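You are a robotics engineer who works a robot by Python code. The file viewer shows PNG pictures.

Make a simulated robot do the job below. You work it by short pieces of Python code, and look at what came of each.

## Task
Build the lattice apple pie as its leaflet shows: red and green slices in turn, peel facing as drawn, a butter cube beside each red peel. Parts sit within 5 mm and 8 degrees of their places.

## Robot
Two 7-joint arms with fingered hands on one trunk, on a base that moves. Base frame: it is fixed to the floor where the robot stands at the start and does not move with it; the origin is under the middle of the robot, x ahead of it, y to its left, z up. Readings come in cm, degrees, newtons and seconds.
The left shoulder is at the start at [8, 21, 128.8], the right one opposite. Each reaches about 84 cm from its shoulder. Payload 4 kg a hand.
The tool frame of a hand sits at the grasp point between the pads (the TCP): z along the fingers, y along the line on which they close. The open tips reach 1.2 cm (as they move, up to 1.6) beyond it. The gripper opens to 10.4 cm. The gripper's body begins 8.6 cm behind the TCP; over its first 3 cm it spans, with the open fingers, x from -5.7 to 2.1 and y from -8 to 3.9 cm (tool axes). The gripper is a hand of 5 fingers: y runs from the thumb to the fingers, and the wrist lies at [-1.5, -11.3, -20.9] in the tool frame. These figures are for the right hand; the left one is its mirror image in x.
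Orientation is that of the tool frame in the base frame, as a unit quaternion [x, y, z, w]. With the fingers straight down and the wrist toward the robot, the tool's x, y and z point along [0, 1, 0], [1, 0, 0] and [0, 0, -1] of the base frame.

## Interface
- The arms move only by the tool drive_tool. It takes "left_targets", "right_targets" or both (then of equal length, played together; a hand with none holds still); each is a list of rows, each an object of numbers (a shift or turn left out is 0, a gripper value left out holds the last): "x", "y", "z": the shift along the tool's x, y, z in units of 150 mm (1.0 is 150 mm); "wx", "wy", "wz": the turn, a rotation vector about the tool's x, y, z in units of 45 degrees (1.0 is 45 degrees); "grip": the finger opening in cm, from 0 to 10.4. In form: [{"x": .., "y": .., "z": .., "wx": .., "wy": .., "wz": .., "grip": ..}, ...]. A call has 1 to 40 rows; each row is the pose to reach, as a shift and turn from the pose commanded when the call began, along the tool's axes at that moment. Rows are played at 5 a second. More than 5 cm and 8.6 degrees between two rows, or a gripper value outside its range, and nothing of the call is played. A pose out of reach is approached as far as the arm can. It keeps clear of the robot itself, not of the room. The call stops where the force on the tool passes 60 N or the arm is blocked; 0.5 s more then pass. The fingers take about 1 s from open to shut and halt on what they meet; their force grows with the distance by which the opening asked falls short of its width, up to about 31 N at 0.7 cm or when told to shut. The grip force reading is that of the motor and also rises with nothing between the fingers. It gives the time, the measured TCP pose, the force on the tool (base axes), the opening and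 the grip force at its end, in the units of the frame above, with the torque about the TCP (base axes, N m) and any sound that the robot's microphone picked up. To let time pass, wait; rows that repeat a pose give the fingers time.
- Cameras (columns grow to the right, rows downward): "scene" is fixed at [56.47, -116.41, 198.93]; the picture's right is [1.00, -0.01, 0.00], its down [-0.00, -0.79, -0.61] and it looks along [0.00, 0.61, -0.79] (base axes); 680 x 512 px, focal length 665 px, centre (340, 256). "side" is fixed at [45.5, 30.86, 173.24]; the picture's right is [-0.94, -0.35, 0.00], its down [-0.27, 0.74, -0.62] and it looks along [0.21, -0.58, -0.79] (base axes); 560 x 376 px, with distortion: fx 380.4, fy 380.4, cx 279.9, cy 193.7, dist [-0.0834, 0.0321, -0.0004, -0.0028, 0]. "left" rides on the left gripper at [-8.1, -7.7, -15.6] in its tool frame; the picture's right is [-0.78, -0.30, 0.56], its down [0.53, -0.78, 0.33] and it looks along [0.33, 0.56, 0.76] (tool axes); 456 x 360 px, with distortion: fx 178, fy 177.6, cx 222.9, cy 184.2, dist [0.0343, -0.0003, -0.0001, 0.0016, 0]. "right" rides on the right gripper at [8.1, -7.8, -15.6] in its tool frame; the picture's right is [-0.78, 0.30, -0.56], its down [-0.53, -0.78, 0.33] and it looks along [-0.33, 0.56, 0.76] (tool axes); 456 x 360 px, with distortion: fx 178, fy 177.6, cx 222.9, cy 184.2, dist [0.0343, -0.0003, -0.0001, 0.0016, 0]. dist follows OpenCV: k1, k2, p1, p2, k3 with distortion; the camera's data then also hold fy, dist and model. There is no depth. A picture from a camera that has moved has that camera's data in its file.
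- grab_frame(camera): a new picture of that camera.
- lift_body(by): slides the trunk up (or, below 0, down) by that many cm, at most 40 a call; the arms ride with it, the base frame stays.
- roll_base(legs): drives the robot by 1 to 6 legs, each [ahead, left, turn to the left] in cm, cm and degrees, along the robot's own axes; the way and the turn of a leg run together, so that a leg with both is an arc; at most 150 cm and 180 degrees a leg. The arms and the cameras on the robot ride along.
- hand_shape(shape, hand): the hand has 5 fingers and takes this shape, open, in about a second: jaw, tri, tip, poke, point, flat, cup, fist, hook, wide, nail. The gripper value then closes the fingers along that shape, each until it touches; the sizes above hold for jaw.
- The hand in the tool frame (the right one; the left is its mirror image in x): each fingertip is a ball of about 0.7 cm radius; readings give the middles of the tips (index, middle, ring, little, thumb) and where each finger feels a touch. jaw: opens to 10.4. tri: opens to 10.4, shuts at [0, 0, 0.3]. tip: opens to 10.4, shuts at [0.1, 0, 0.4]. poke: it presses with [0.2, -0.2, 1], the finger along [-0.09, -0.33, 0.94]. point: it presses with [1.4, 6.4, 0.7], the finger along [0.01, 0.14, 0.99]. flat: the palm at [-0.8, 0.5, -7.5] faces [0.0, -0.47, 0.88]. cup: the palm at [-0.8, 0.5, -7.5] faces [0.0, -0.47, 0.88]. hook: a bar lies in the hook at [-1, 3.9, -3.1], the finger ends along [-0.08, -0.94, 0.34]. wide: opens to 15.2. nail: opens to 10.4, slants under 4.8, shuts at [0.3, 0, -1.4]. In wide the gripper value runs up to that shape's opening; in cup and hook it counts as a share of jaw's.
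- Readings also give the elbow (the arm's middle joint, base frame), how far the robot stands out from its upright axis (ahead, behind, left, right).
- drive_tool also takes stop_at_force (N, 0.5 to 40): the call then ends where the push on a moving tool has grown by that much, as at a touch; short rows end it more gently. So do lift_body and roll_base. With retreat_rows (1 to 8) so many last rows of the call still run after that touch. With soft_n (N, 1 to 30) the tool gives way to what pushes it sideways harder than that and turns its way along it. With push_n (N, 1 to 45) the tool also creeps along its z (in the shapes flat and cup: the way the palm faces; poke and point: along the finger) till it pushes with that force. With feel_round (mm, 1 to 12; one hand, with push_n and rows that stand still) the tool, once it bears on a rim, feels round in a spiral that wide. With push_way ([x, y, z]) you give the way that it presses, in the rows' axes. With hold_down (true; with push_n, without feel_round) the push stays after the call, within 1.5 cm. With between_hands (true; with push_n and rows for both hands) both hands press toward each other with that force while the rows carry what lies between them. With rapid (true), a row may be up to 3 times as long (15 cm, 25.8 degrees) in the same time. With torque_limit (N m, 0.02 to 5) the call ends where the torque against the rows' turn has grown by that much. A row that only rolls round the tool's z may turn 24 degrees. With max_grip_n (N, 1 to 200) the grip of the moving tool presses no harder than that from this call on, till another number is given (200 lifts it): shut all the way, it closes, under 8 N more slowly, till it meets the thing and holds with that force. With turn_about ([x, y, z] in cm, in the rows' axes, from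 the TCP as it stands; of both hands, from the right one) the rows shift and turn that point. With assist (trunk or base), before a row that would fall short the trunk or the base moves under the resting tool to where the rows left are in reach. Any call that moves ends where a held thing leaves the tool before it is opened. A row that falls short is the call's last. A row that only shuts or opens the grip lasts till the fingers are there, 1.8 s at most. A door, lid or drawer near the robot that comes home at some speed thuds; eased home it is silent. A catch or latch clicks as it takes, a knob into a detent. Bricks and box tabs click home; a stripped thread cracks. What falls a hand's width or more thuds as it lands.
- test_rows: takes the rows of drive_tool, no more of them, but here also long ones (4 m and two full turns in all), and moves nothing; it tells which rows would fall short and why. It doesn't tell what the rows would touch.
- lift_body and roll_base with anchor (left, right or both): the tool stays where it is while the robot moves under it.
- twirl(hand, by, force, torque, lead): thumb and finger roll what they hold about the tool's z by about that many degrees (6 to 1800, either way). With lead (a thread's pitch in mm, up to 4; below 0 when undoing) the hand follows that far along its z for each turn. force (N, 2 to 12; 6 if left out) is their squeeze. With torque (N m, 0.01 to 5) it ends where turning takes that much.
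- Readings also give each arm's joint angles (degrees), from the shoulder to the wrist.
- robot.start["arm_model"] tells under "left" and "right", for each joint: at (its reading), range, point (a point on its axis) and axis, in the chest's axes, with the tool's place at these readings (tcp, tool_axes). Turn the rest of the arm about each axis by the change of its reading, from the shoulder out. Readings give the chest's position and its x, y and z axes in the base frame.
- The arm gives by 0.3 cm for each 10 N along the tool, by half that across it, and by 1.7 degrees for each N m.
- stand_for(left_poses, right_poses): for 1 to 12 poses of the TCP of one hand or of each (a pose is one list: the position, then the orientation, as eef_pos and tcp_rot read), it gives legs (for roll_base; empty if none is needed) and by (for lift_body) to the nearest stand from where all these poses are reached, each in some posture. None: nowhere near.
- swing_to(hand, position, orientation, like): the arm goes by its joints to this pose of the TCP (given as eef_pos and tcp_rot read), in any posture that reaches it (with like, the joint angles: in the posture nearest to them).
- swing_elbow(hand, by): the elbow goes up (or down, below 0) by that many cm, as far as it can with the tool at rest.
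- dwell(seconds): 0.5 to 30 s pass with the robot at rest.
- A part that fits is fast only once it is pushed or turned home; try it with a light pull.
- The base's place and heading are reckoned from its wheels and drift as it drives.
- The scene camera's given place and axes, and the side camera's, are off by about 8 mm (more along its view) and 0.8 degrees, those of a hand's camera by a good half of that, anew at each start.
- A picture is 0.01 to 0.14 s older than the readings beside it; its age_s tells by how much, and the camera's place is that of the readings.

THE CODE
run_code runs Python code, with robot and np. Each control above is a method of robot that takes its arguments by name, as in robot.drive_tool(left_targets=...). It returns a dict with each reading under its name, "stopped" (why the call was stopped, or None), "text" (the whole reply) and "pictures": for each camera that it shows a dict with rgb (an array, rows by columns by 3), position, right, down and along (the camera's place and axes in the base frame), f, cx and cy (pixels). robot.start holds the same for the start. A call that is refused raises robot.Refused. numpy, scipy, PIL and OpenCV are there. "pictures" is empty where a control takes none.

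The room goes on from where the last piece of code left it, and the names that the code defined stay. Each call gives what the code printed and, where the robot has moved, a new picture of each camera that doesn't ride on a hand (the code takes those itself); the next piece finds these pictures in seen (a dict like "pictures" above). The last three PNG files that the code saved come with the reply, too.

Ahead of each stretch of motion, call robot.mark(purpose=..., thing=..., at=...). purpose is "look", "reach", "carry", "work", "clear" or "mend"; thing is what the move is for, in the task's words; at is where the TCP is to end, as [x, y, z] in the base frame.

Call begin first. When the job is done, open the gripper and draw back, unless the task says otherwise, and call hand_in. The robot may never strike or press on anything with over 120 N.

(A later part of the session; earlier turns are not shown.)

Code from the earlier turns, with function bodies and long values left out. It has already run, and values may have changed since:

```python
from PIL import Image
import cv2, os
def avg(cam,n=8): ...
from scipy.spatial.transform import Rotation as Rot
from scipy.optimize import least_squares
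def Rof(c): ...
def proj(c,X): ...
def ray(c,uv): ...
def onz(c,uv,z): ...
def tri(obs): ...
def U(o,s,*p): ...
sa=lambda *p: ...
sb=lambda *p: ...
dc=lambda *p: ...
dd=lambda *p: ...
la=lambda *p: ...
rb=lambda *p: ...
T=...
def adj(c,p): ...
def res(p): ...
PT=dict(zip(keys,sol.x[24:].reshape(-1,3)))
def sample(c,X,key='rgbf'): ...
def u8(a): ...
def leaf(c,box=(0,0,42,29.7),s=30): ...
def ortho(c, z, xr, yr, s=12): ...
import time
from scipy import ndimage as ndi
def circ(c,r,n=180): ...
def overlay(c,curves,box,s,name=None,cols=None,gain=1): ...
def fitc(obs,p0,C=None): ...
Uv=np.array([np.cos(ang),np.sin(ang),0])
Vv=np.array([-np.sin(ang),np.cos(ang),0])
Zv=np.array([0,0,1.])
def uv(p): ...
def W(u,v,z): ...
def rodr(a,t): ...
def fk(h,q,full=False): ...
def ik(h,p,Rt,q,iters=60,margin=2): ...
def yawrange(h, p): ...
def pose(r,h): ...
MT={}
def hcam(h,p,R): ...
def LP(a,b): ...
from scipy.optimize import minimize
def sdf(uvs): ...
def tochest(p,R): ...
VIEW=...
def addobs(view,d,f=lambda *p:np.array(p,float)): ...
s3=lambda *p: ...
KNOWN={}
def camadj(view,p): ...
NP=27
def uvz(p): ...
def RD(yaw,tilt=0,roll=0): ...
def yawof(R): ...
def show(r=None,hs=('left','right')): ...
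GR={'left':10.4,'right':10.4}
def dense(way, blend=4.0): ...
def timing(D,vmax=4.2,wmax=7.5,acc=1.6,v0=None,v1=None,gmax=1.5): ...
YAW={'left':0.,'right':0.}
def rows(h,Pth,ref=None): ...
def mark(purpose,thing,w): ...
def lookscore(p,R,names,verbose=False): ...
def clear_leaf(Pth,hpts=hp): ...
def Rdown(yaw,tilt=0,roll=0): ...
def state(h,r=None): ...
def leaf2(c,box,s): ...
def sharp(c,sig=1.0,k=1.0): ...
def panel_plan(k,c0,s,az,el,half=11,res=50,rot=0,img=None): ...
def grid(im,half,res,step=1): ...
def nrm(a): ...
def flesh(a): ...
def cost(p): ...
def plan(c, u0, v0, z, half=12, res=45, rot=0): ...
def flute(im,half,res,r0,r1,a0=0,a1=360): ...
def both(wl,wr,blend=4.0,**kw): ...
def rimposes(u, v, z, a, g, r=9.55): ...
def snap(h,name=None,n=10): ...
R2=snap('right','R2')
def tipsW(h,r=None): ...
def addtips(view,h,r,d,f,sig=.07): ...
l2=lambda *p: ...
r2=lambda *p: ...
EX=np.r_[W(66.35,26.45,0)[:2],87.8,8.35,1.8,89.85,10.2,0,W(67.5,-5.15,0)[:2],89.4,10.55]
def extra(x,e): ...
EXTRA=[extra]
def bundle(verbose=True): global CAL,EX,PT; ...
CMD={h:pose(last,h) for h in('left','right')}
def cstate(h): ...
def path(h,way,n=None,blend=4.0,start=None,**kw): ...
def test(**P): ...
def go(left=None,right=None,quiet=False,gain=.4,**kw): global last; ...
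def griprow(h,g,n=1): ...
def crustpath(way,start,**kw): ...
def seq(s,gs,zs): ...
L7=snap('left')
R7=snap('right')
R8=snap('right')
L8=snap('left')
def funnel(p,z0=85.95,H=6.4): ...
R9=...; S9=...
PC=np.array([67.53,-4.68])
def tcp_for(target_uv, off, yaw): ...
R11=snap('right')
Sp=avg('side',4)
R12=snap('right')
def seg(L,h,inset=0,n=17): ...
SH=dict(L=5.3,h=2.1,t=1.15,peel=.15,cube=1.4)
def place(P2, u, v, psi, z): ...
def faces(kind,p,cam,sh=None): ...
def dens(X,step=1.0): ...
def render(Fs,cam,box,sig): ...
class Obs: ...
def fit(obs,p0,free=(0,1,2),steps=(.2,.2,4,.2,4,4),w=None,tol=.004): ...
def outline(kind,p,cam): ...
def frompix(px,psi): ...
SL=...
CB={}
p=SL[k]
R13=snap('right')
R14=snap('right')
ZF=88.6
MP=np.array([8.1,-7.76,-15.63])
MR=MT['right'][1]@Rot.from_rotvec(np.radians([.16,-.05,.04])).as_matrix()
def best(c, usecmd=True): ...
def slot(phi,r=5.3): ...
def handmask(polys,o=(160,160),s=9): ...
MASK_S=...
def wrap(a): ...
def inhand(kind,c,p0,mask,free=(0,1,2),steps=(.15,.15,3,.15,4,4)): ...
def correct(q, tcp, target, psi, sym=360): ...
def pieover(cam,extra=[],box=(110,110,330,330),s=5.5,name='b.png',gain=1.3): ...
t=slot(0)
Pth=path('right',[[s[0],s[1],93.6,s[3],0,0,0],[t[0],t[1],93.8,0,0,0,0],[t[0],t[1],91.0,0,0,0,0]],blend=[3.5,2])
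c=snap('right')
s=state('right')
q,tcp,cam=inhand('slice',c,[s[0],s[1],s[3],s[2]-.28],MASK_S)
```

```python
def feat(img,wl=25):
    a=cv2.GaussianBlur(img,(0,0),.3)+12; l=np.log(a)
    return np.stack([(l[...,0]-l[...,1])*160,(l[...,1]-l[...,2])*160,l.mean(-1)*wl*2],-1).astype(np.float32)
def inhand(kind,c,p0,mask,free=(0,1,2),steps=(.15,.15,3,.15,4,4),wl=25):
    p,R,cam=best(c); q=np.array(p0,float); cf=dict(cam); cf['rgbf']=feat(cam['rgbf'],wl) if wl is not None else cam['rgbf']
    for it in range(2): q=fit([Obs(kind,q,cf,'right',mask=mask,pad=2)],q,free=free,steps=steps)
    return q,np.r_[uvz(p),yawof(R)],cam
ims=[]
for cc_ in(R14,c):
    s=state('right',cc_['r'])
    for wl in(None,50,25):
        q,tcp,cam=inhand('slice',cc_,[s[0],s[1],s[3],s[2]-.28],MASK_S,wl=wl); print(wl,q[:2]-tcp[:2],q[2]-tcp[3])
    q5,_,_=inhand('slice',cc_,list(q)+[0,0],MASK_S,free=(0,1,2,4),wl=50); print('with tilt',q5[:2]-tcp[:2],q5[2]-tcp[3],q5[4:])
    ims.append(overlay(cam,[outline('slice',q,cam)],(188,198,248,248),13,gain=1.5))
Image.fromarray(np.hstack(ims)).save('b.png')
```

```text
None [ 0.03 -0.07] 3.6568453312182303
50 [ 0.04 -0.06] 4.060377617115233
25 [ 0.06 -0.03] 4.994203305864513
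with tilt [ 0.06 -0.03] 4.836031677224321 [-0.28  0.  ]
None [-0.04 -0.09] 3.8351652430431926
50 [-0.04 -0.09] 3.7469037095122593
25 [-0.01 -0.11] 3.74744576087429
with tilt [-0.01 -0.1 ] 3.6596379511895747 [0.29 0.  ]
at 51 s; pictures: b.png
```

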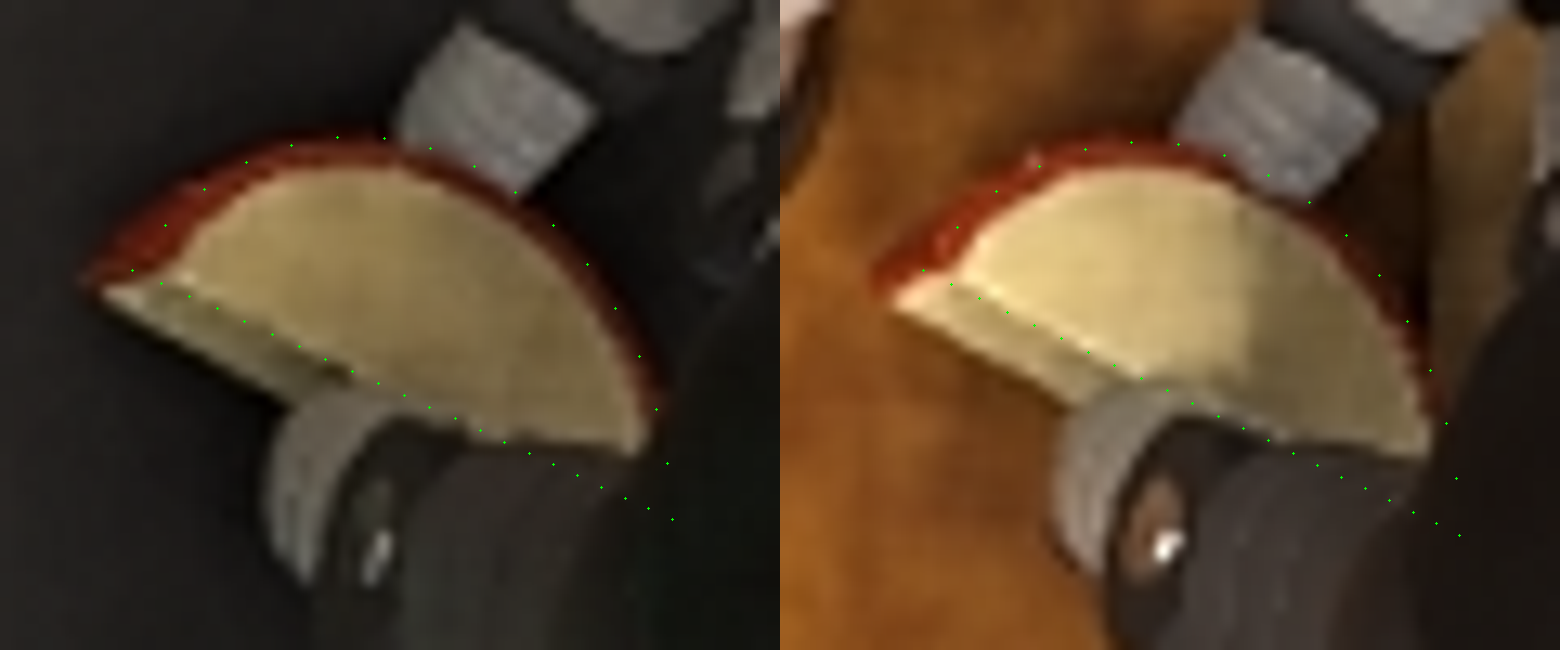

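```python
_faces0=faces
def faces(kind,p,cam,sh=None):
    sh=sh or SH; Fs=_faces0(kind,p,cam,sh)
    if kind=='slice':
        for i,(k,X) in enumerate(Fs):
            if k==6:
                fl=Fs[-1][1]; a,b=fl[-1],fl[0]; d=X[3]-X[0]
                Fs[i]=(7,X); Fs.insert(i+1,(6,np.array([a,b,b+d,a+d]))); break
    return Fs
M13=handmask([[(410,690),(462,630),(560,640),(690,680),(720,580),(790,490),(1400,300),(1400,1300),(900,1000),(440,830)],[(535,390),(590,300),(670,205),(950,0),(1400,0),(1400,400),(780,530),(640,440),(570,445)]])
_,_,cam13=best(R13); _,_,cam8=best(R8)
overlay(cam13,[outline('slice',SL[k]+[0,0,0,.1],cam13) for k in SL],(0,100,330,360),4,'a.png',gain=1.6,cols=[(0,255,255)])
cf13=dict(cam13,rgbf=np.dstack([feat(cam13['rgbf'],50)]))
ks=['R3','R2','G3']; Q={k:SL[k]+[0,0,0,.12] for k in ks}
for rnd in range(3):
    OB={k:[Obs('slice',Q[k],cam13,'right',mask=M13,pad=2)] for k in ks}
    for k in ks: Q[k]=fit(OB[k],Q[k])
    names=['L','h','t','peel']
    def f(x):
        sh=dict(SH,**dict(zip(names,x))); return sum(o.cost(Q[k],sh) for k in ks for o in OB[k])
    x0=np.array([SH[n] for n in names]); s=minimize(f,x0,method='Nelder-Mead',options=dict(initial_simplex=np.vstack([x0,x0+np.diag([.15,.1,.15,.05])]),xatol=.005,fatol=1e9,maxfev=120))
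    SH.update(dict(zip(names,map(float,s.x)))); print(SH,Q)
ims=[]
for cc_ in(R14,c):
    s=state('right',cc_['r'])
    for wl in(None,25,50):
        q,tcp,cam=inhand('slice',cc_,[s[0],s[1],s[3],s[2]-.28],MASK_S,wl=wl); print(wl,q[:2]-tcp[:2],q[2]-tcp[3])
    ims.append(overlay(cam,[outline('slice',q,cam)],(188,198,248,248),13,gain=1.5))
Image.fromarray(np.hstack(ims)).save('b.png')
```

```text
{'L': 5.50717184892536, 'h': 2.1408716301057398, 't': 1.0722353861126879, 'peel': 0.1848510061713348, 'cube': 1.4} {'R3': array([ 67.  , -35.4 ,  11.41,  87.74]), 'R2': array([ 64.62, -28.15, 140.34,  87.72]), 'G3': array([ 64.5 , -42.39,  63.84,  87.69])}
{'L': 5.51209732373362, 'h': 2.146210882227952, 't': 1.0952194804760338, 'peel': 0.18728713809857778, 'cube': 1.4} {'R3': array([ 67.01, -35.45,  10.33,  87.74]), 'R2': array([ 64.62, -28.14, 140.34,  87.72]), 'G3': array([ 64.75, -42.54,  55.62,  87.69])}
{'L': 5.531364616233947, 'h': 2.1483044136112337, 't': 1.0745485688802077, 'peel': 0.19522303617883324, 'cube': 1.4} {'R3': array([ 67.01, -35.45,  10.33,  87.74]), 'R2': array([ 64.62, -28.14, 140.34,  87.72]), 'G3': array([ 64.75, -42.54,  55.9 ,  87.69])}
None [ 0.03 -0.15] 1.7211506483760424
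25 [ 0.07 -0.08] 3.880705185701924
50 [ 0.06 -0.1 ] 2.894475271516633
None [-0.06 -0.17] 1.143398356137087
25 [-0.01 -0.15] 2.3853539845385123
50 [-0.02 -0.16] 1.7834865492825966
at 51 s; pictures: a.png, b.png
```

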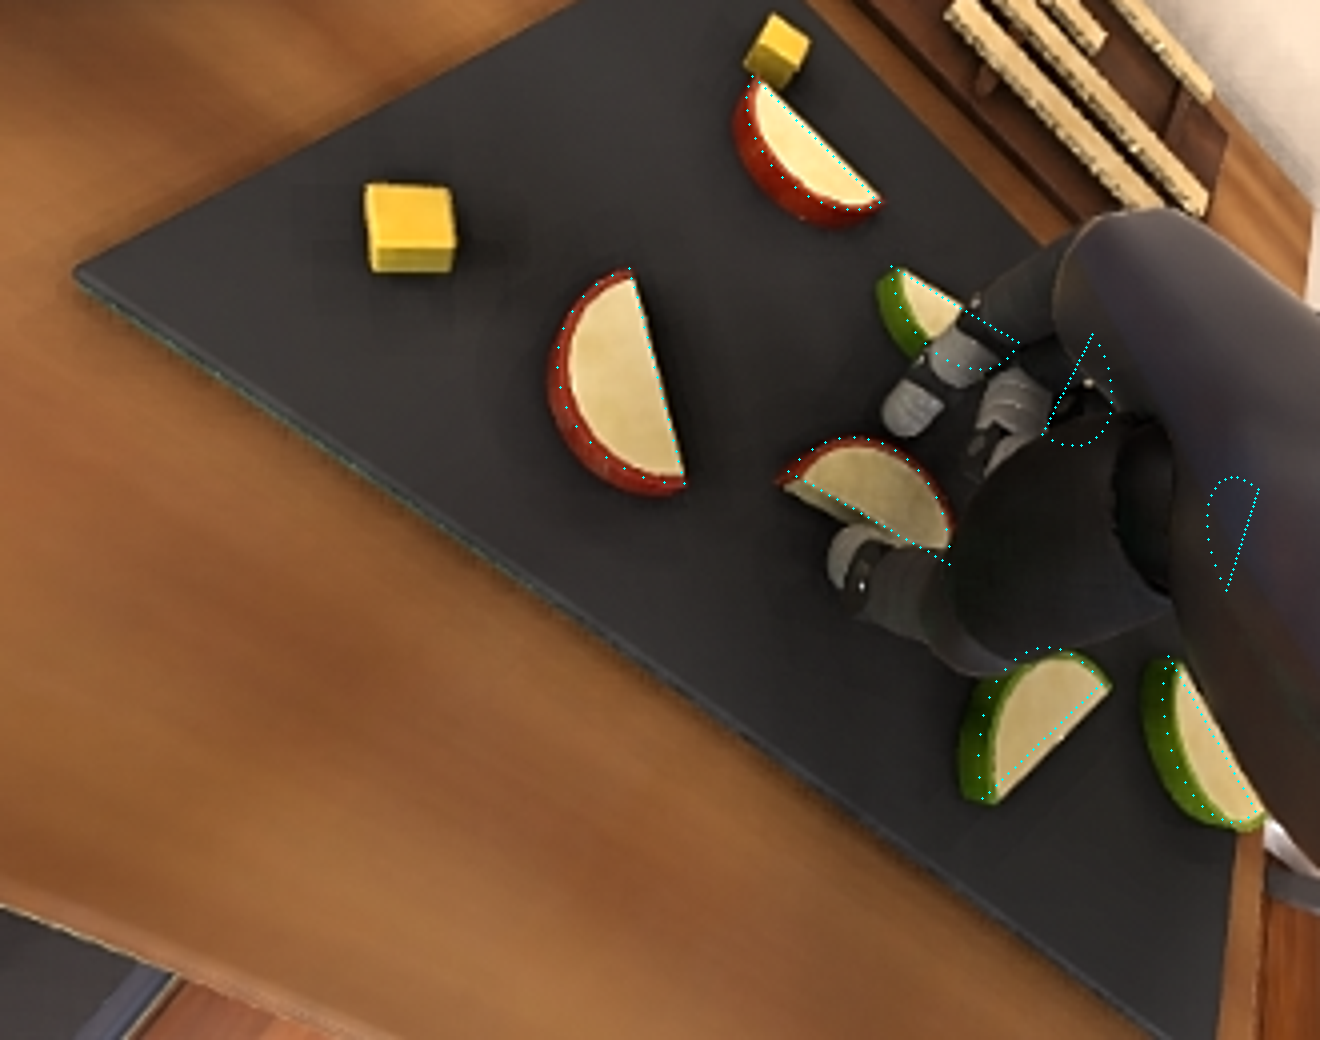

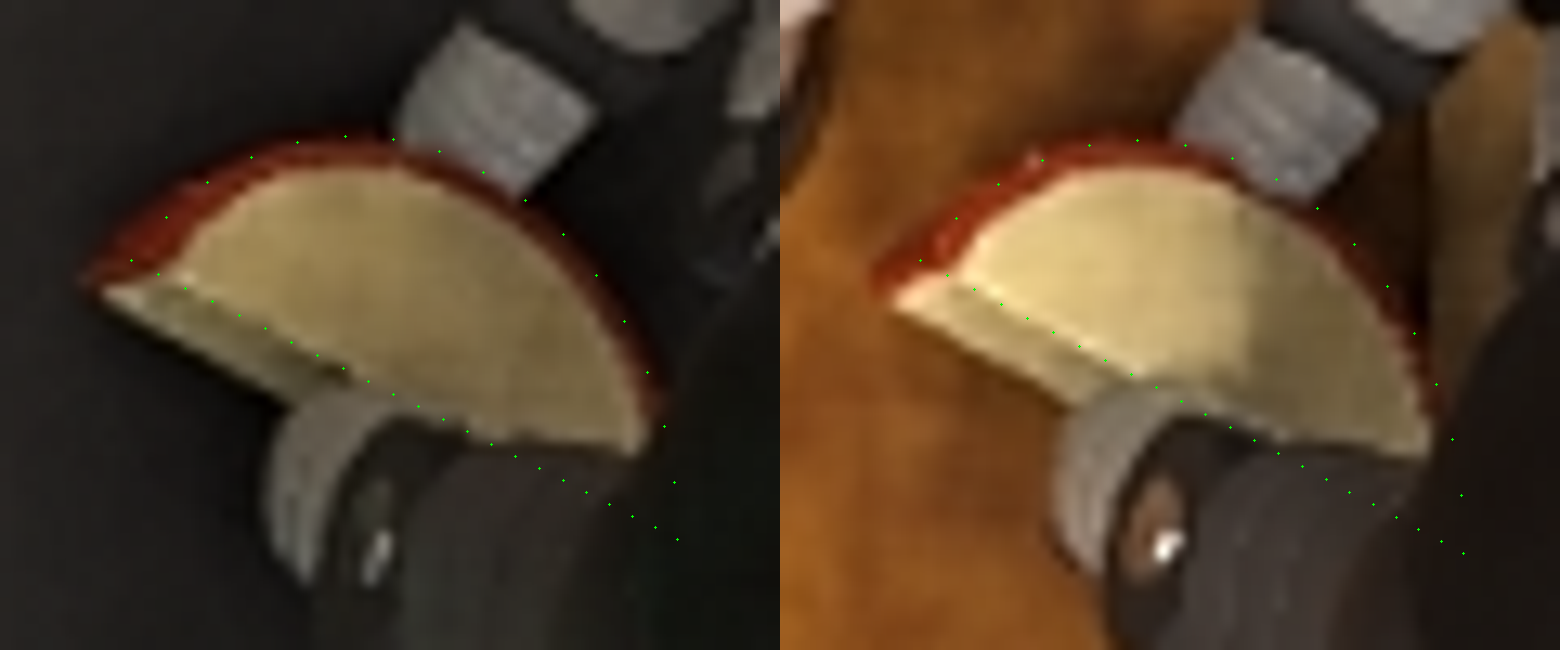

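```python
SH.update(L=5.42,h=2.12,t=1.07,peel=.18,cube=1.38)
cH=c
def rawbest(c):
    p,R,_=best(c); cc=dict(c); cc['position']=p+R@MP; cc['right'],cc['down'],cc['along']=(R@MR).T; return cc
for n,cc_ in(('R2',R2),('R8',R8),('R9',R9),('R13',R13),('RH',cH),('R11',R11),('R12',R12)): VIEW[n]=('right',rawbest(cc_),1)
VIEW['L8']=('left',L8,1)
sideP=[l for l in [Sp]][0]
use={'scene':list(SL)+list(CB),'R1':['R1','R3','R4','G1','G2','G3','G4','b2','b3','b4'],'right':['R1','R2','R3','G1','G3','b1','b3'],'L1':['R1','b1','b2'],'R13':['R1','R2','G3','b1'],'R8':['b1'],'R9':['b4'],'RH':['b1'],'L8':['R3','b1'],'side':['R1','R4','G1','G2','b2','b3','b4']}
ALL=dict(SL,**CB)
for k in CB: T.pop(k,None)
t0=time.time()
for v,ks in use.items():
    cam=camadj(v,CAL)
    for k in ks:
        kind='cube' if k[0]=='b' else 'slice'; q=ALL[k].copy(); q[3]=88.05 if kind=='cube' else 87.75
        for it in range(2): q=fit([Obs(kind,q,cam,VIEW[v][0],pad=2,mask=M13 if v=='R13' else None)],q,free=(0,1),steps=(.2,.2,3,.2))
        T.setdefault('o_'+k,{})[v]=proj(cam,W(q[0],q[1],q[3]))[0]
print(time.time()-t0)
addobs('R9',dict(s8a=(89,235),s8b=(492,459),s7b=(445,638),s6b=(406,727),s3b=(255,467),boardC=(549,490),boardD=(410,806),slateC=(540,969),tabBR=(694,517)),s3)
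T['funtop']['R9']=U((170,160),9,365,577)
addobs('R13',dict(slateA=(73,271)),lambda *p:U((0,100),4,*p))
addobs('R8',dict(slateA=(340,737),slateB=(710,969),tabFL=(727,137),leafTL=(1288,261)),s3)
addobs('R11',dict(leafBR=(624,95),boardA=(758,208)),lambda *p:U((120,130),7,*p))
addobs('R12',dict(leafBR=(670,52),boardA=(805,177)),lambda *p:U((120,130),7,*p))
addtips('R9','right',R9['r'],{0:(519,380),4:(402,735)},lambda *p:U((170,160),9,*p),sig=.08)
addtips('R13','right',R13['r'],{0:(599,388),4:(494,714)},lambda *p:U((160,160),9,*p),sig=.08)
HV=[v for v in VIEW if VIEW[v][0] in('left','right')]
def bundle(verbose=True):
    global CAL,PT,EX,DV
    p=CAL; ne=len(EX); nh=6*len(HV)
    keys=[k for k in T if len(T[k])>1 or k in KNOWN]
    X0=np.array([KNOWN[k][0] if k in KNOWN else tri([(camadj(v,p),q) for v,q in T[k].items()])[0] for k in keys])
    idx={v:[j for j,k in enumerate(keys) if v in T[k]] for v in VIEW}; ob={v:np.array([T[keys[j]][v] for j in idx[v]]) for v in VIEW}
    sg={v:np.array([.2 if keys[j][:2]=='o_' else .5 for j in idx[v]])[:,None] for v in VIEW}
    kn=[j for j,k in enumerate(keys) if k in KNOWN]; zs=[j for j,k in enumerate(keys) if k[:3] in('o_R','o_G')]; zc=[j for j,k in enumerate(keys) if k[:3]=='o_b']
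    def cam_(v,x):
        c=camadj(v,x)
        if v in HV:
            d=x[NP+ne+6*HV.index(v):][:6]; c['position']=c['position']+d[:3]; c['right'],c['down'],c['along']=(Rot.from_rotvec(np.radians(d[3:])).as_matrix()@Rof(c)).T
        return c
    def res(x):
        X=x[NP+ne+nh:].reshape(-1,3); r=[]
        for v in VIEW:
            if idx[v]: r.append(((proj(cam_(v,x),X[idx[v]])-ob[v])/sg[v]).ravel())
        for i in range(4):
            s=1 if i<2 else .55
            r+=[x[6*i:6*i+3]/(np.array([.5,.5,.8])*s),x[6*i+3:6*i+6]/(0.5*s)]
        r.append(x[24:27]/[1,1,1]); r.append(x[NP+ne:NP+ne+nh]/.06)
        for j in kn: r.append((X[j]-KNOWN[keys[j]][0])/KNOWN[keys[j]][1])
        zm=X[zs,2].mean(); r+=[(X[zs,2]-zm)/.03,(X[zc,2]-zm-.31)/.05,[(zm-87.77)/.07]]
        for f in EXTRA: r.append(.6*f(x,x[NP:NP+ne]))
        return np.concatenate(r)
    s=least_squares(res,np.r_[p,EX,np.zeros(nh),X0.ravel()],loss='soft_l1',f_scale=2,max_nfev=14)
    CAL=s.x[:NP]; EX=s.x[NP:NP+ne]; DV=s.x[NP+ne:NP+ne+nh].reshape(-1,6); XX=s.x[NP+ne+nh:].reshape(-1,3); PT=dict(zip(keys,XX))
    if verbose:
        print(CAL[:24].reshape(4,6),CAL[24:],'rms',np.sqrt(np.mean(s.fun**2)))
        for v in VIEW:
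            if idx[v]:
                e=proj(cam_(v,s.x),XX[idx[v]])-ob[v]; n=np.linalg.norm(e,axis=1)
                print(v,'rms px %.2f'%np.sqrt(np.mean(n**2)),DV[HV.index(v)] if v in HV else '',[(keys[idx[v][j]],round(float(n[j]),1)) for j in np.where(n>1.1)[0]])
CALold=CAL.copy(); t0=time.time(); bundle(); print(time.time()-t0)
print('dish',uv(EX[8:10]),EX[10:12])
for k in ALL: print(k,uvz(PT['o_'+k]),ALL[k])
```

```text
19.939032077789307
[[ 0.26 -0.43  0.13  0.07  0.34 -0.55]
 [ 0.27  0.24 -0.03  0.63  0.03 -0.15]
 [-0.44 -0.02  0.51 -0.25  0.04 -0.29]
 [-0.2  -0.2   0.    0.08  0.08  0.02]] [ 0.29 -0.28  0.27] rms 0.7037563594059884
scene rms px 0.41  []
side rms px 0.43  [('g_7_8_top', 1.3)]
left rms px 0.52 [-0.02  0.01  0.01  0.    0.01 -0.  ] []
right rms px 0.50 [ 0.02  0.03 -0.02  0.04 -0.02 -0.02] [('s1b', 1.6)]
L1 rms px 0.49 [-0.02  0.02  0.03 -0.01  0.01  0.03] []
R1 rms px 0.67 [ 0.   -0.04 -0.03  0.    0.02  0.05] [('s1b', 1.3), ('s2b', 1.8), ('s7b', 1.5)]
LA rms px 0.52 [ 0.03  0.01 -0.01  0.    0.   -0.01] []
LB rms px 0.49 [-0.01 -0.04 -0.01  0.03 -0.   -0.02] []
L2 rms px 0.40 [ 0.03 -0.06  0.05 -0.06 -0.    0.04] []
R2 rms px 0.73 [-0.02 -0.04  0.03 -0.   -0.03 -0.04] [('g_5_6_bot', 1.8)]
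R9 rms px 0.36 [ 0.05 -0.04  0.04 -0.   -0.03 -0.03] []
R8 rms px 0.24 [-0.03 -0.09 -0.01 -0.05  0.02  0.02] []
R13 rms px 0.17 [ 0.03  0.   -0.08  0.01  0.01  0.01] []
RH rms px 0.09 [-0.06  0.03 -0.03  0.02  0.02 -0.02] []
R11 rms px 0.20 [-0.01 -0.01 -0.   -0.01  0.   -0.01] []
R12 rms px 0.57 [ 0.05 -0.01  0.05 -0.01 -0.04  0.01] []
L8 rms px 0.23 [-0.03  0.03 -0.06  0.07  0.01 -0.01] []
54.86338400840759
dish [67.56 -4.73] [89.41 10.51]
R1 [ 73.82 -28.07  87.85] [ 73.79 -27.98 177.85  87.66]
R2 [ 64.62 -28.15  87.83] [ 64.63 -28.08 140.34  87.6 ]
R3 [ 66.94 -35.43  87.86] [ 66.94 -35.33   8.21  87.62]
R4 [ 75.16 -48.81  87.83] [ 75.22 -48.78  77.78  87.71]
G1 [ 72.69 -35.19  87.86] [ 72.74 -35.08 194.77  87.63]
G2 [ 74.52 -40.94  87.84] [ 74.55 -40.9  263.37  87.75]
G3 [ 64.68 -42.26  87.85] [ 64.72 -42.16  56.14  87.57]
G4 [ 66.47 -49.05  87.83] [ 66.51 -49.02 154.22  87.6 ]
b1 [ 64.81 -23.09  88.09] [ 64.87 -23.09  48.03  87.95]
b2 [ 76.75 -25.34  88.1 ] [ 76.79 -25.25  14.13  87.95]
b3 [ 72.88 -45.48  88.13] [ 72.93 -45.44  -1.44  87.95]
b4 [ 77.6  -45.07  88.11] [ 77.66 -45.08  12.35  88.04]
at 51 s; pictures: none, as the robot has not moved
```

```python
for k in SL: SL[k]=np.r_[uv(PT['o_'+k]),SL[k][2],87.85]
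for k in CB: CB[k]=np.r_[uv(PT['o_'+k]),CB[k][2],88.1]
SH['t']=1.12
HAND=handmask([[(0,1080),(0,1070),(1368,1080)],[(1368,690),(1245,695),(990,525),(880,450),(815,455),(715,505),(650,580),(655,640),(605,700),(570,830),(585,880),(700,830),(760,820),(880,780),(1040,990),(1060,1080),(1368,1080)]],o=(0,0),s=3)
def filledge(cam,mask=None,z=None):
    z=z or ZF; pts=[]; rr=np.arange(7.7,9.2,.03)
    f=cam['rgbf']+8; ft=dict(cam,rgbf=(np.log(f[...,2])+np.log(f[...,1])-2*np.log(f[...,0])).astype(np.float32))
    for a in np.radians(np.arange(0,360,4)):
        d=np.cos(a)*Uv+np.sin(a)*Vv; X=W(*PC,z)+rr[:,None]*d; X0=W(*PC,z)+8.45*d
        v=cam['position']-X0
        if (v@d)/v[2]>0.15: continue       # the near wall would hide the edge
        q=proj(cam,X)
        if q.min()<3 or q[:,0].max()>cam['rgb'].shape[1]-3 or q[:,1].max()>cam['rgb'].shape[0]-3: continue
        if mask is not None and not mask[q[:,1].astype(int),q[:,0].astype(int)].all(): continue
        pr=np.mean([sample(ft,(X+o*np.cross(Zv,d))[None])[0] for o in(-.2,-.1,0,.1,.2)],0); g=ndi.gaussian_filter1d(pr,4,order=1); i=np.argmax(g)
        if 3<i<len(rr)-4: pts.append(q[i])
    return np.array(pts)
cams={'R11':camadj('R11',CAL),'R12':camadj('R12',CAL),'RH':camadj('RH',CAL),'R8':camadj('R8',CAL),'R7':best(R7)[2],'L8':camadj('L8',CAL),'L7':camadj(('left',L7,1),CAL),'scene':camadj(('scene',avg('scene',1)|{'rgbf':S9['rgbf']},0),CAL),'side':camadj(('side',avg('side',4),0),CAL)}
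E={k:filledge(c_,HAND if k[0]=='R' else HAND[:,::-1] if k[0]=='L' else None) for k,c_ in cams.items()}
def rs(p,ks): return np.concatenate([np.linalg.norm(onz(cams[k],E[k],p[2])[:,:2]-W(p[0],p[1],0)[:2],axis=1)-p[3] for k in ks])
s=least_squares(rs,[*PC,88.6,8.45],args=(list(E),),loss='cauchy',f_scale=.07); print(s.x,np.median(np.abs(s.fun))); pf=s.x
for k in E:
    s=least_squares(lambda p:rs(np.r_[p,pf[2:]],[k]),pf[:2],loss='cauchy',f_scale=.07); print(k,len(E[k]),s.x,np.median(np.abs(s.fun)).round(3))
s=state('right')
for wl in(None,50):
    q,tcp,cam=inhand('slice',cH,[s[0],s[1],s[3],s[2]-.2],MASK_S,wl=wl); print(wl,q,tcp)
```

```text
[67.54 -4.7  88.84  8.41] 0.04326039849999752
R11 62 [67.58 -4.66] 0.018
R12 62 [67.52 -4.74] 0.012
RH 63 [67.57 -4.74] 0.012
R8 32 [67.26 -4.51] 0.115
R7 31 [67.41 -4.67] 0.09
L8 34 [67.51 -4.65] 0.026
L7 34 [67.51 -4.61] 0.027
scene 53 [67.52 -4.79] 0.071
side 56 [67.52 -4.75] 0.074
None [67.57 -9.96  1.05 90.67] [67.61 -9.81 90.82  0.16]
50 [67.57 -9.95  1.36 90.67] [67.61 -9.81 90.82  0.16]
at 51 s; pictures: none, as the robot has not moved
```

```python
PC=np.array([67.54,-4.70])
def lower(q,tcp,target,psi,zend,sym=360,f=2.0,vmax=.3,roll=0,tilt=0):
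    d=correct(q,tcp,target,psi,sym); s=cstate('right'); s[3]+=360*np.round((YAW['right']-s[3])/360)
    u_,v_=s[:2]+d[:2]-tcp[:2]; y=s[3]+wrap(d[2]-tcp[3]); print('correction',np.round([u_-s[0],v_-s[1],y-s[3]],2))
    n=max(2,int(np.ceil((s[2]-zend)/vmax))); zs=np.linspace(s[2],zend,n+1)[1:]; k=np.minimum(1,np.arange(1,n+1)/max(1,min(2,n-2)))
    Pth=np.array([[s[0]+(u_-s[0])*a,s[1]+(v_-s[1])*a,z,s[3]+(y-s[3])*a,tilt,roll,0] for a,z in zip(k,zs)])
    return go(right=Pth,**({'stop_at_force':f} if f else {}))
lower(q,tcp,slot(0),0,89.5)
c=snap('right'); s=state('right'); q,tcp,cam=inhand('slice',c,[s[0],s[1],s[3],s[2]-.2],MASK_S,wl=50); print(q,tcp)
pieover(cam,[outline('slice',q,cam),outline('slice',[*slot(0),0,q[3]],cam)]);
```

```text
correction [-0.03 -0.05 -1.36]
t 52.7 stopped stopped in row 5 (right hand): the force on the tool changed by as much as was asked; the commanded pose now lies on the row's line, as far along as the tool got
right [ 67.63 -10.01  90.11  -1.45  -0.03  -0.16] F [-0.4, -0.4, 0.2] T [0.03, -0.01, -0.01] open 1.64 gf 8.0 q [38.9, 24.1, -102.5, 111.5, -11.0, -91.6, 67.6]
    tips [[0.19, 1.38, 0.41], [-0.9, -0.15, -5.85], [-2.52, -0.36, -6.56], [-3.71, -0.48, -6.97], [0.11, -1.66, 0.34]] {'right_touch': [[0.05, 1.01, 0.46], None, None, None, [0.13, -1.13, 0.31]]}
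[ 67.56 -10.05  -0.68  89.91] [67.55 -9.95 90.09 -1.49]
at 53 s; pictures: scene, side, b.png
```

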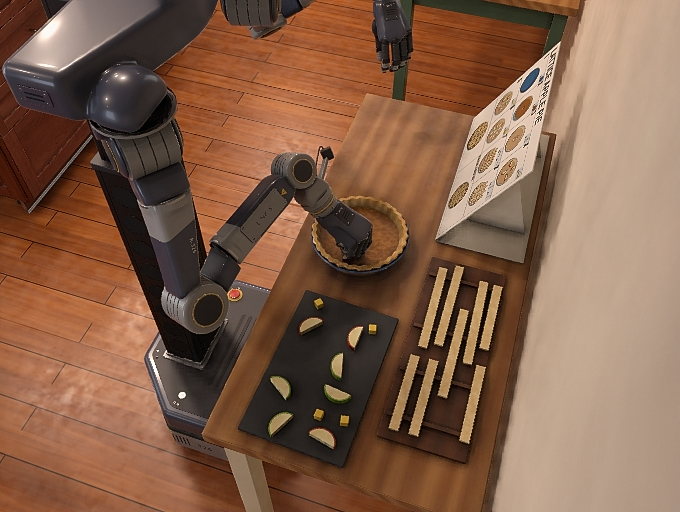

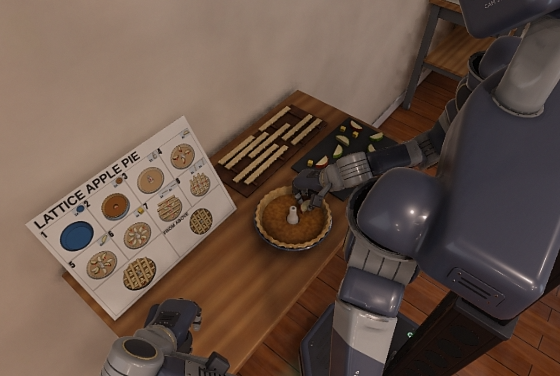

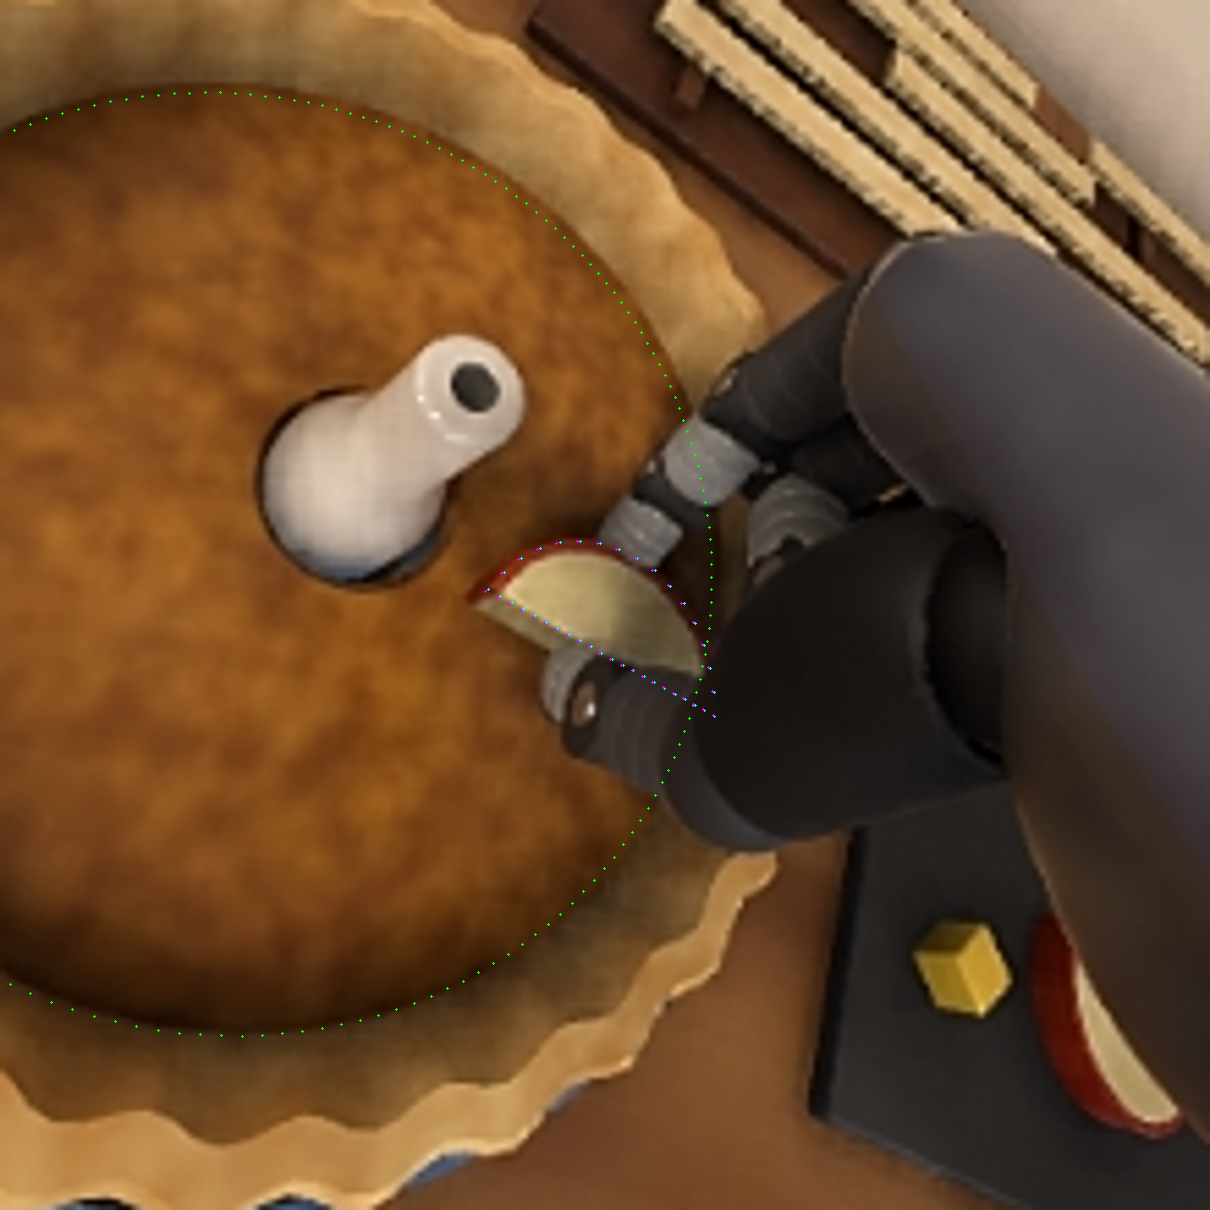

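```python
ZF=88.75
def pieover(cam,extra=[],box=(110,110,330,330),s=5.5,name='b.png',gain=1.3):
    return overlay(cam,[circ(W(*PC,88.84),8.41)]+extra,box,s,name,cols=[(0,255,0)]+[(0,255,255),(255,0,255)]+[(255,255,255)]*20,gain=gain)
def cur():
    s=cstate('right'); s[3]+=360*np.round((YAW['right']-s[3])/360); return s
def release(thing,g,up=4.0,shift=(0,0),g1=None):
    s=cur(); mark('clear',thing,[s[0],s[1],s[2]+up])
    a=np.radians(s[3]); d=shift[0]*np.array([-np.sin(a),np.cos(a)])+shift[1]*np.array([np.cos(a),np.sin(a)])
    R_=[np.r_[s[:6],g]]
    for z in(.15,.7,1.7,up*.75+.3,up): R_.append(np.r_[s[:2]+d,s[2]+z,s[3:6],g])
    return go(right=np.array(R_))
def handsph(g):
    y=g/2+.7
    return np.array([[0,y,.4,.65],[0,y+.2,.9,.4],[.3,y+.7,-1.3,.75],[.6,y*.6+2.3,-3.6,.9],[1,2.5,-8,1.3],[0,-y,.3,.7],[0,-y-1,-1.6,.9],[.3,-y*.5-3,-5,1.6],
      [-.8,-.4,-4.7,.7],[-1,.9,-3.5,.75],[-1.1,3.2,-3.7,.9],[-2.5,-.7,-5.6,.7],[-2.6,.5,-4.3,.75],[-2.8,2.7,-4.2,.85],[-3.65,-.9,-6.2,.65],[-3.9,.1,-5.1,.7],[-4.3,1.9,-5,.8]])
def clearance(Pth,held=None,g=None):
    D=np.vstack([np.linspace(a,b,5) for a,b in zip(Pth[:-1],Pth[1:])]); o=[]
    for w in D:
        Sx=handsph(g or max(w[6],1.6))
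        if held is not None: Sx=np.vstack([Sx,held])
        X=W(*w[:3])+Sx[:,:3]@RD(*w[3:6]).T; r=np.linalg.norm(X[:,:2]-W(*PC,0)[:2],axis=1)
        f=np.hypot(np.maximum(0,r-.9),np.maximum(0,X[:,2]-93.6))-Sx[:,3]
        rim=np.hypot(np.maximum(0,np.abs(r-9.75)-.5),np.maximum(0,X[:,2]-90.55))-Sx[:,3]
        o.append([f.min(),rim.min()])
    return np.array(o).min(0)
HELD_S=np.array([[x,0,.8,.6] for x in(-2.2,-1,0,1,2.2)])
PLACED={}
def check(k,kind,p0,target,psi,mask=None,sym=360,c=None):
    c=c or snap('right'); q,_,cam=inhand(kind,c,p0,HAND if mask is None else mask,wl=50)
    e=q[:2]-target; print('placed',k,q,'error mm',np.round(e*10,1),'deg',round((q[2]-psi+sym/2)%sym-sym/2,1)); PLACED[k]=(kind,q,np.r_[target,psi,q[3]])
    pieover(cam,[outline(kind,q,cam),outline(kind,PLACED[k][2],cam)]); return c
release('red apple slice',2.5)
c=check('R3','slice',[*slot(0),0,ZF+1.12],slot(0),0)
def reachpath(p,yaw,g,zg,zt=None,roll=0,tilt=0,via=[]):
    s=cur(); d=np.array(p[:2])-s[:2]; n=np.linalg.norm(d); e=d/n; way=[]
    if zt: way.append([*(s[:2]+e*1.0),zt,s[3],s[4],s[5],g])
    way+=via+[[*(np.array(p[:2])-e*1.5),93.3,yaw,tilt,roll,g],[p[0],p[1],90.2,yaw,tilt,roll,g],[p[0],p[1],zg,yaw,tilt,roll,g]]
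    return path('right',way,blend=[3]*(len(way)-3)+[4,1.2])
Pth=reachpath(SL['R4'],SL['R4'][2],3.0,88.05); print(len(Pth),clearance(Pth)); print(Pth[-5:,:4]); test(right=Pth);
```

```text
t 55.7 stopped None
right [ 67.5  -10.01  94.04  -1.45  -0.03  -0.16] F [-0.6, 1.6, -0.1] T [-0.03, -0.04, 0.01] open 2.57 gf 0.0 q [31.1, 24.6, -92.4, 116.5, -9.3, -99.2, 63.8]
    tips [[0.12, 1.89, 0.41], [-0.87, -0.42, -4.79], [-2.52, -0.68, -5.43], [-3.68, -0.85, -6.17], [0.02, -2.03, 0.36]] {}
placed R3 [ 67.53 -10.09  -1.66  89.87] error mm [-0.1 -0.9] deg -1.7
15 [5.26 2.14]
[[ 74.16 -43.7   93.38  70.05]
 [ 74.81 -47.02  92.77  76.56]
 [ 75.11 -48.57  90.59  77.78]
 [ 75.16 -48.81  88.84  77.78]
 [ 75.16 -48.81  88.05  77.78]]
every row is in reach
at 56 s; pictures: scene, side, b.png
```

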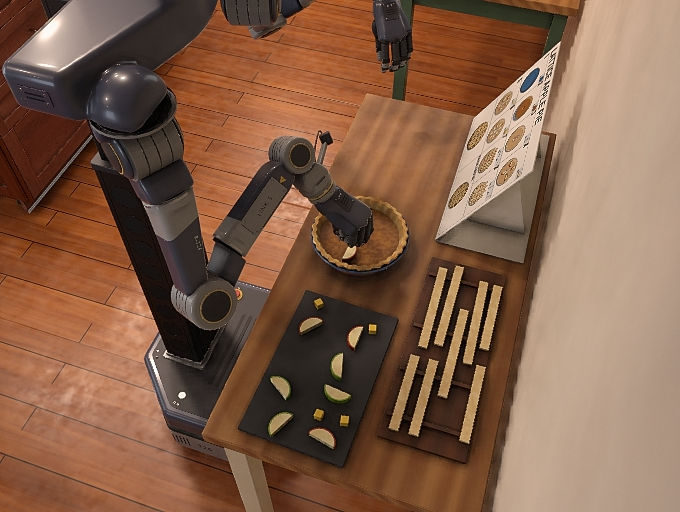

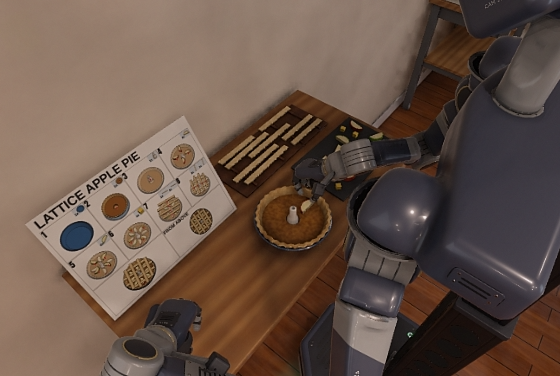

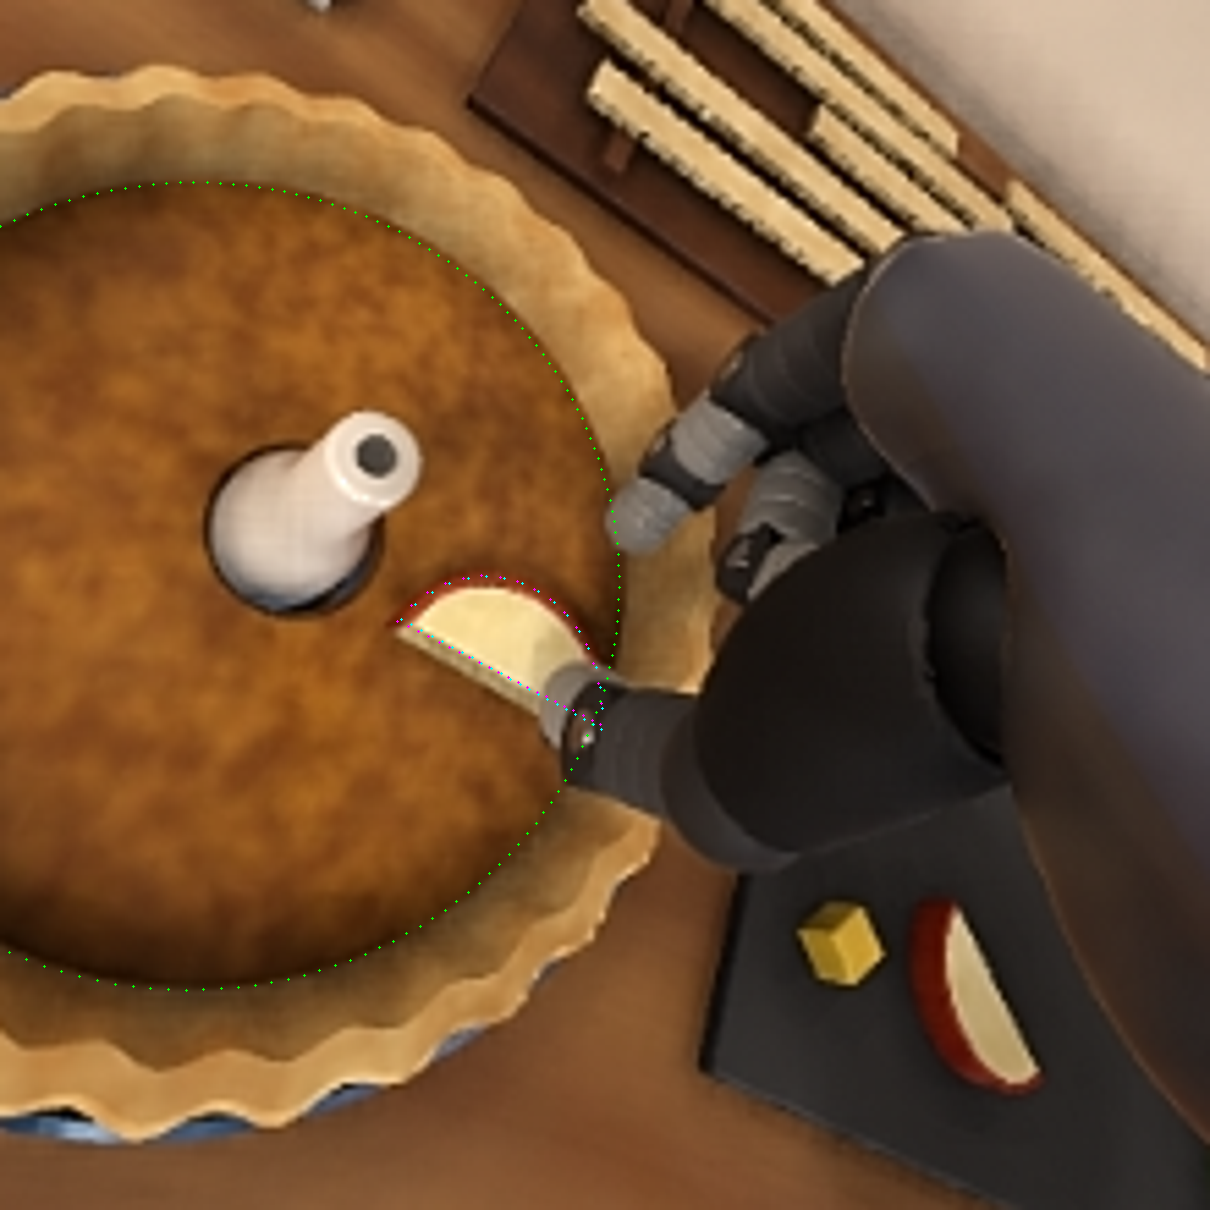

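```python
def reach(k,thing,yaw,g=3.0,zh=89.5,kind='slice',zg=88.05,**kw):
    p=ALL[k]; Pth=reachpath(p,yaw,g,zh,**kw); cl=clearance(Pth); print('rows',len(Pth),'clearance',cl)
    tr=robot.test_rows(right_targets=rows('right',Pth,CMD['right']))
    if 'every row is in reach' not in tr['text'] or cl.min()<.5: print(tr['text']); raise RuntimeError('not played')
    mark('reach',thing,[p[0],p[1],zg]); go(right=Pth)
def reachpath(p,yaw,g,zg,zt=None,roll=0,tilt=0,via=[]):
    s=cur(); d=np.array(p[:2])-s[:2]; n=np.linalg.norm(d); e=d/n; way=[]
    if zt: way.append([*(s[:2]+e*1.0),zt,s[3],s[4],s[5],g])
    way+=via+[[*(np.array(p[:2])-e*1.0),93.3,yaw,tilt,roll,g],[p[0],p[1],zg,yaw,tilt,roll,g]]
    return path('right',way,blend=[3]*(len(way)-2)+[4])
def grasp(k,kind='slice',zg=88.05,force=8,dyaw=None):
    c=snap('right',n=5); q,tcp,cam=inhand(kind,c,ALL[k],HAND,wl=None,free=(0,1)); print('seen',q,'known',ALL[k],'tcp',tcp)
    overlay(cam,[outline(kind,q,cam)],(160,160,290,290),5,'a.png',gain=1.6)
    tg=q[:2] if np.linalg.norm(q[:2]-ALL[k][:2])<.35 else None
    if tg is None: raise RuntimeError('part not where known')
    tg=.5*(tg+ALL[k][:2]); s=cur(); e=np.r_[tg,zg]-tcp[:3]; e[2]=.5*(e[2]+zg-s[2]); end=s.copy(); end[:3]+=e
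    mid=end.copy(); mid[2]=s[2]+e[2]*.55; g=GR['right']
    go(right=np.array([np.r_[mid,g],np.r_[end,g],np.r_[end,g],np.r_[end,0]]),max_grip_n=force)
def carry(thing,t,yaw,zh=91.0,zt=93.8,via=[],roll=0,tilt=0,held=HELD_S,zend=90.1):
    s=cur(); way=[[s[0],s[1],zt,s[3],s[4],s[5],0]]+via+[[t[0],t[1],zt,yaw,tilt,roll,0],[t[0],t[1],zh,yaw,tilt,roll,0]]
    Pth=path('right',way,blend=[3.5]+[5]*len(via)+[2.0]); cl=clearance(Pth,held); print('rows',len(Pth),'clearance',cl)
    tr=robot.test_rows(right_targets=rows('right',Pth,CMD['right']))
    if 'every row is in reach' not in tr['text'] or cl.min()<.3: print(tr['text']); raise RuntimeError('not played')
    mark('carry',thing,[t[0],t[1],zend]); go(right=Pth)
ALL=dict(SL,**CB)
reach('R4','red apple slice',SL['R4'][2]); grasp('R4')
```

```text
rows 14 clearance [5.36 2.13]
t 59.7 stopped None
right [ 74.91 -48.79  89.39  77.54  -0.14  -0.08] F [0.0, 0.3, 0.0] T [-0.05, 0.0, -0.02] open 2.87 gf 0.1 q [73.5, 70.1, -99.0, 59.3, 115.5, -74.8, -99.4]
    tips [[0.0, 2.1, 0.36], [-0.84, -0.29, -4.6], [-2.52, -0.68, -5.43], [-3.68, -0.85, -6.17], [-0.05, -2.19, 0.34]] {}
seen [ 75.04 -48.73  77.78  87.85] known [ 75.16 -48.81  77.78  87.85] tcp [ 74.87 -48.79  89.39  77.48]
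t 61.9 stopped None
right [ 75.21 -48.71  88.07  77.9   -0.11   0.03] F [-0.1, 0.4, 0.5] T [0.05, 0.02, 0.0] open 1.75 gf 8.1 q [72.1, 68.7, -98.8, 56.5, 114.9, -74.9, -101.2]
    tips [[0.14, 1.46, 0.38], [-0.77, -0.31, -5.3], [-2.46, -0.71, -6.0], [-3.55, -0.81, -6.62], [0.01, -1.68, 0.37]] {'right_touch': [[0.16, 1.0, 0.44], None, None, None, [-0.04, -1.04, 0.28]]}
at 62 s; pictures: scene, side, a.png
```

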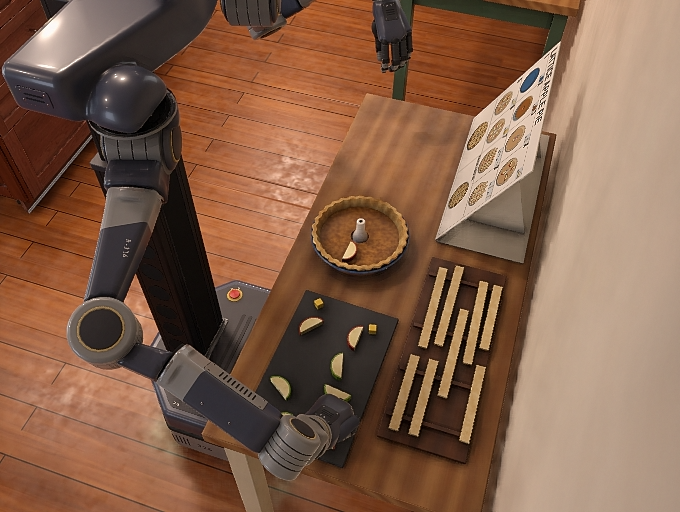

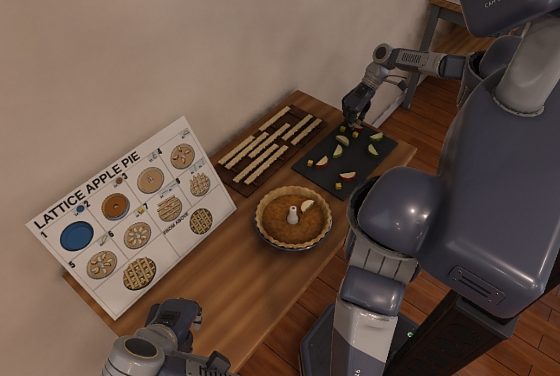

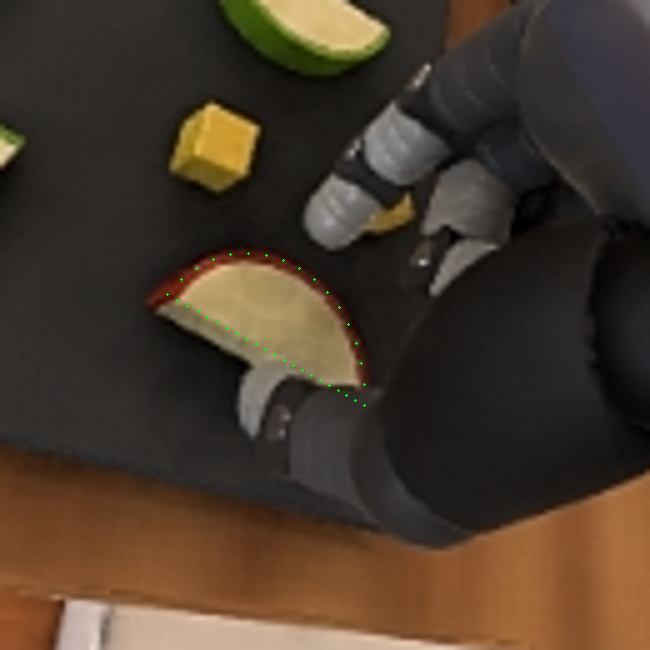

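```python
def measure(flip=0,dz=.2,kind='slice',mask=None,free=(0,1,2),name='b.png',target=None):
    c=snap('right',n=8); s=state('right'); mask=MASK_S if mask is None else mask; out=[]
    for wl in(None,50):
        q,tcp,cam=inhand(kind,c,[s[0],s[1],s[3]+flip,best(c)[0][2]-dz],mask,wl=wl,free=free); out.append(q)
    q=np.mean(out,0); print('in hand',out[0],out[1],'tcp',tcp,'off',q[:2]-tcp[:2],round(wrap(q[2]-tcp[3]-flip),1))
    pieover(cam,[outline(kind,q,cam)]+([outline(kind,target,cam)] if target is not None else []),name=name)
    return q,tcp
carry('red apple slice',slot(90),90)
q,tcp=measure(target=[*slot(90),90,ZF+1.12])
```

```text
rows 15 clearance [1.6  1.15]
t 65.4 stopped None
right [72.84 -4.77 90.95 89.97  0.26  0.19] F [0.2, 0.6, 0.2] T [0.04, -0.03, 0.0] open 1.72 gf 7.3 q [26.0, 71.0, -105.3, 86.2, 93.2, -42.0, -36.7]
    tips [[0.14, 1.46, 0.38], [-0.85, -0.25, -5.9], [-2.45, -0.35, -6.59], [-3.73, -0.5, -6.94], [0.19, -1.69, 0.28]] {'right_touch': [[0.06, 0.97, 0.39], None, None, None, [0.11, -1.09, 0.32]]}
in hand [72.64 -4.67 90.84 90.7 ] [72.58 -4.65 92.56 90.7 ] tcp [72.75 -4.67 90.9  89.94] off [-0.13  0.01] 1.8
at 65 s; pictures: scene, side, b.png
```

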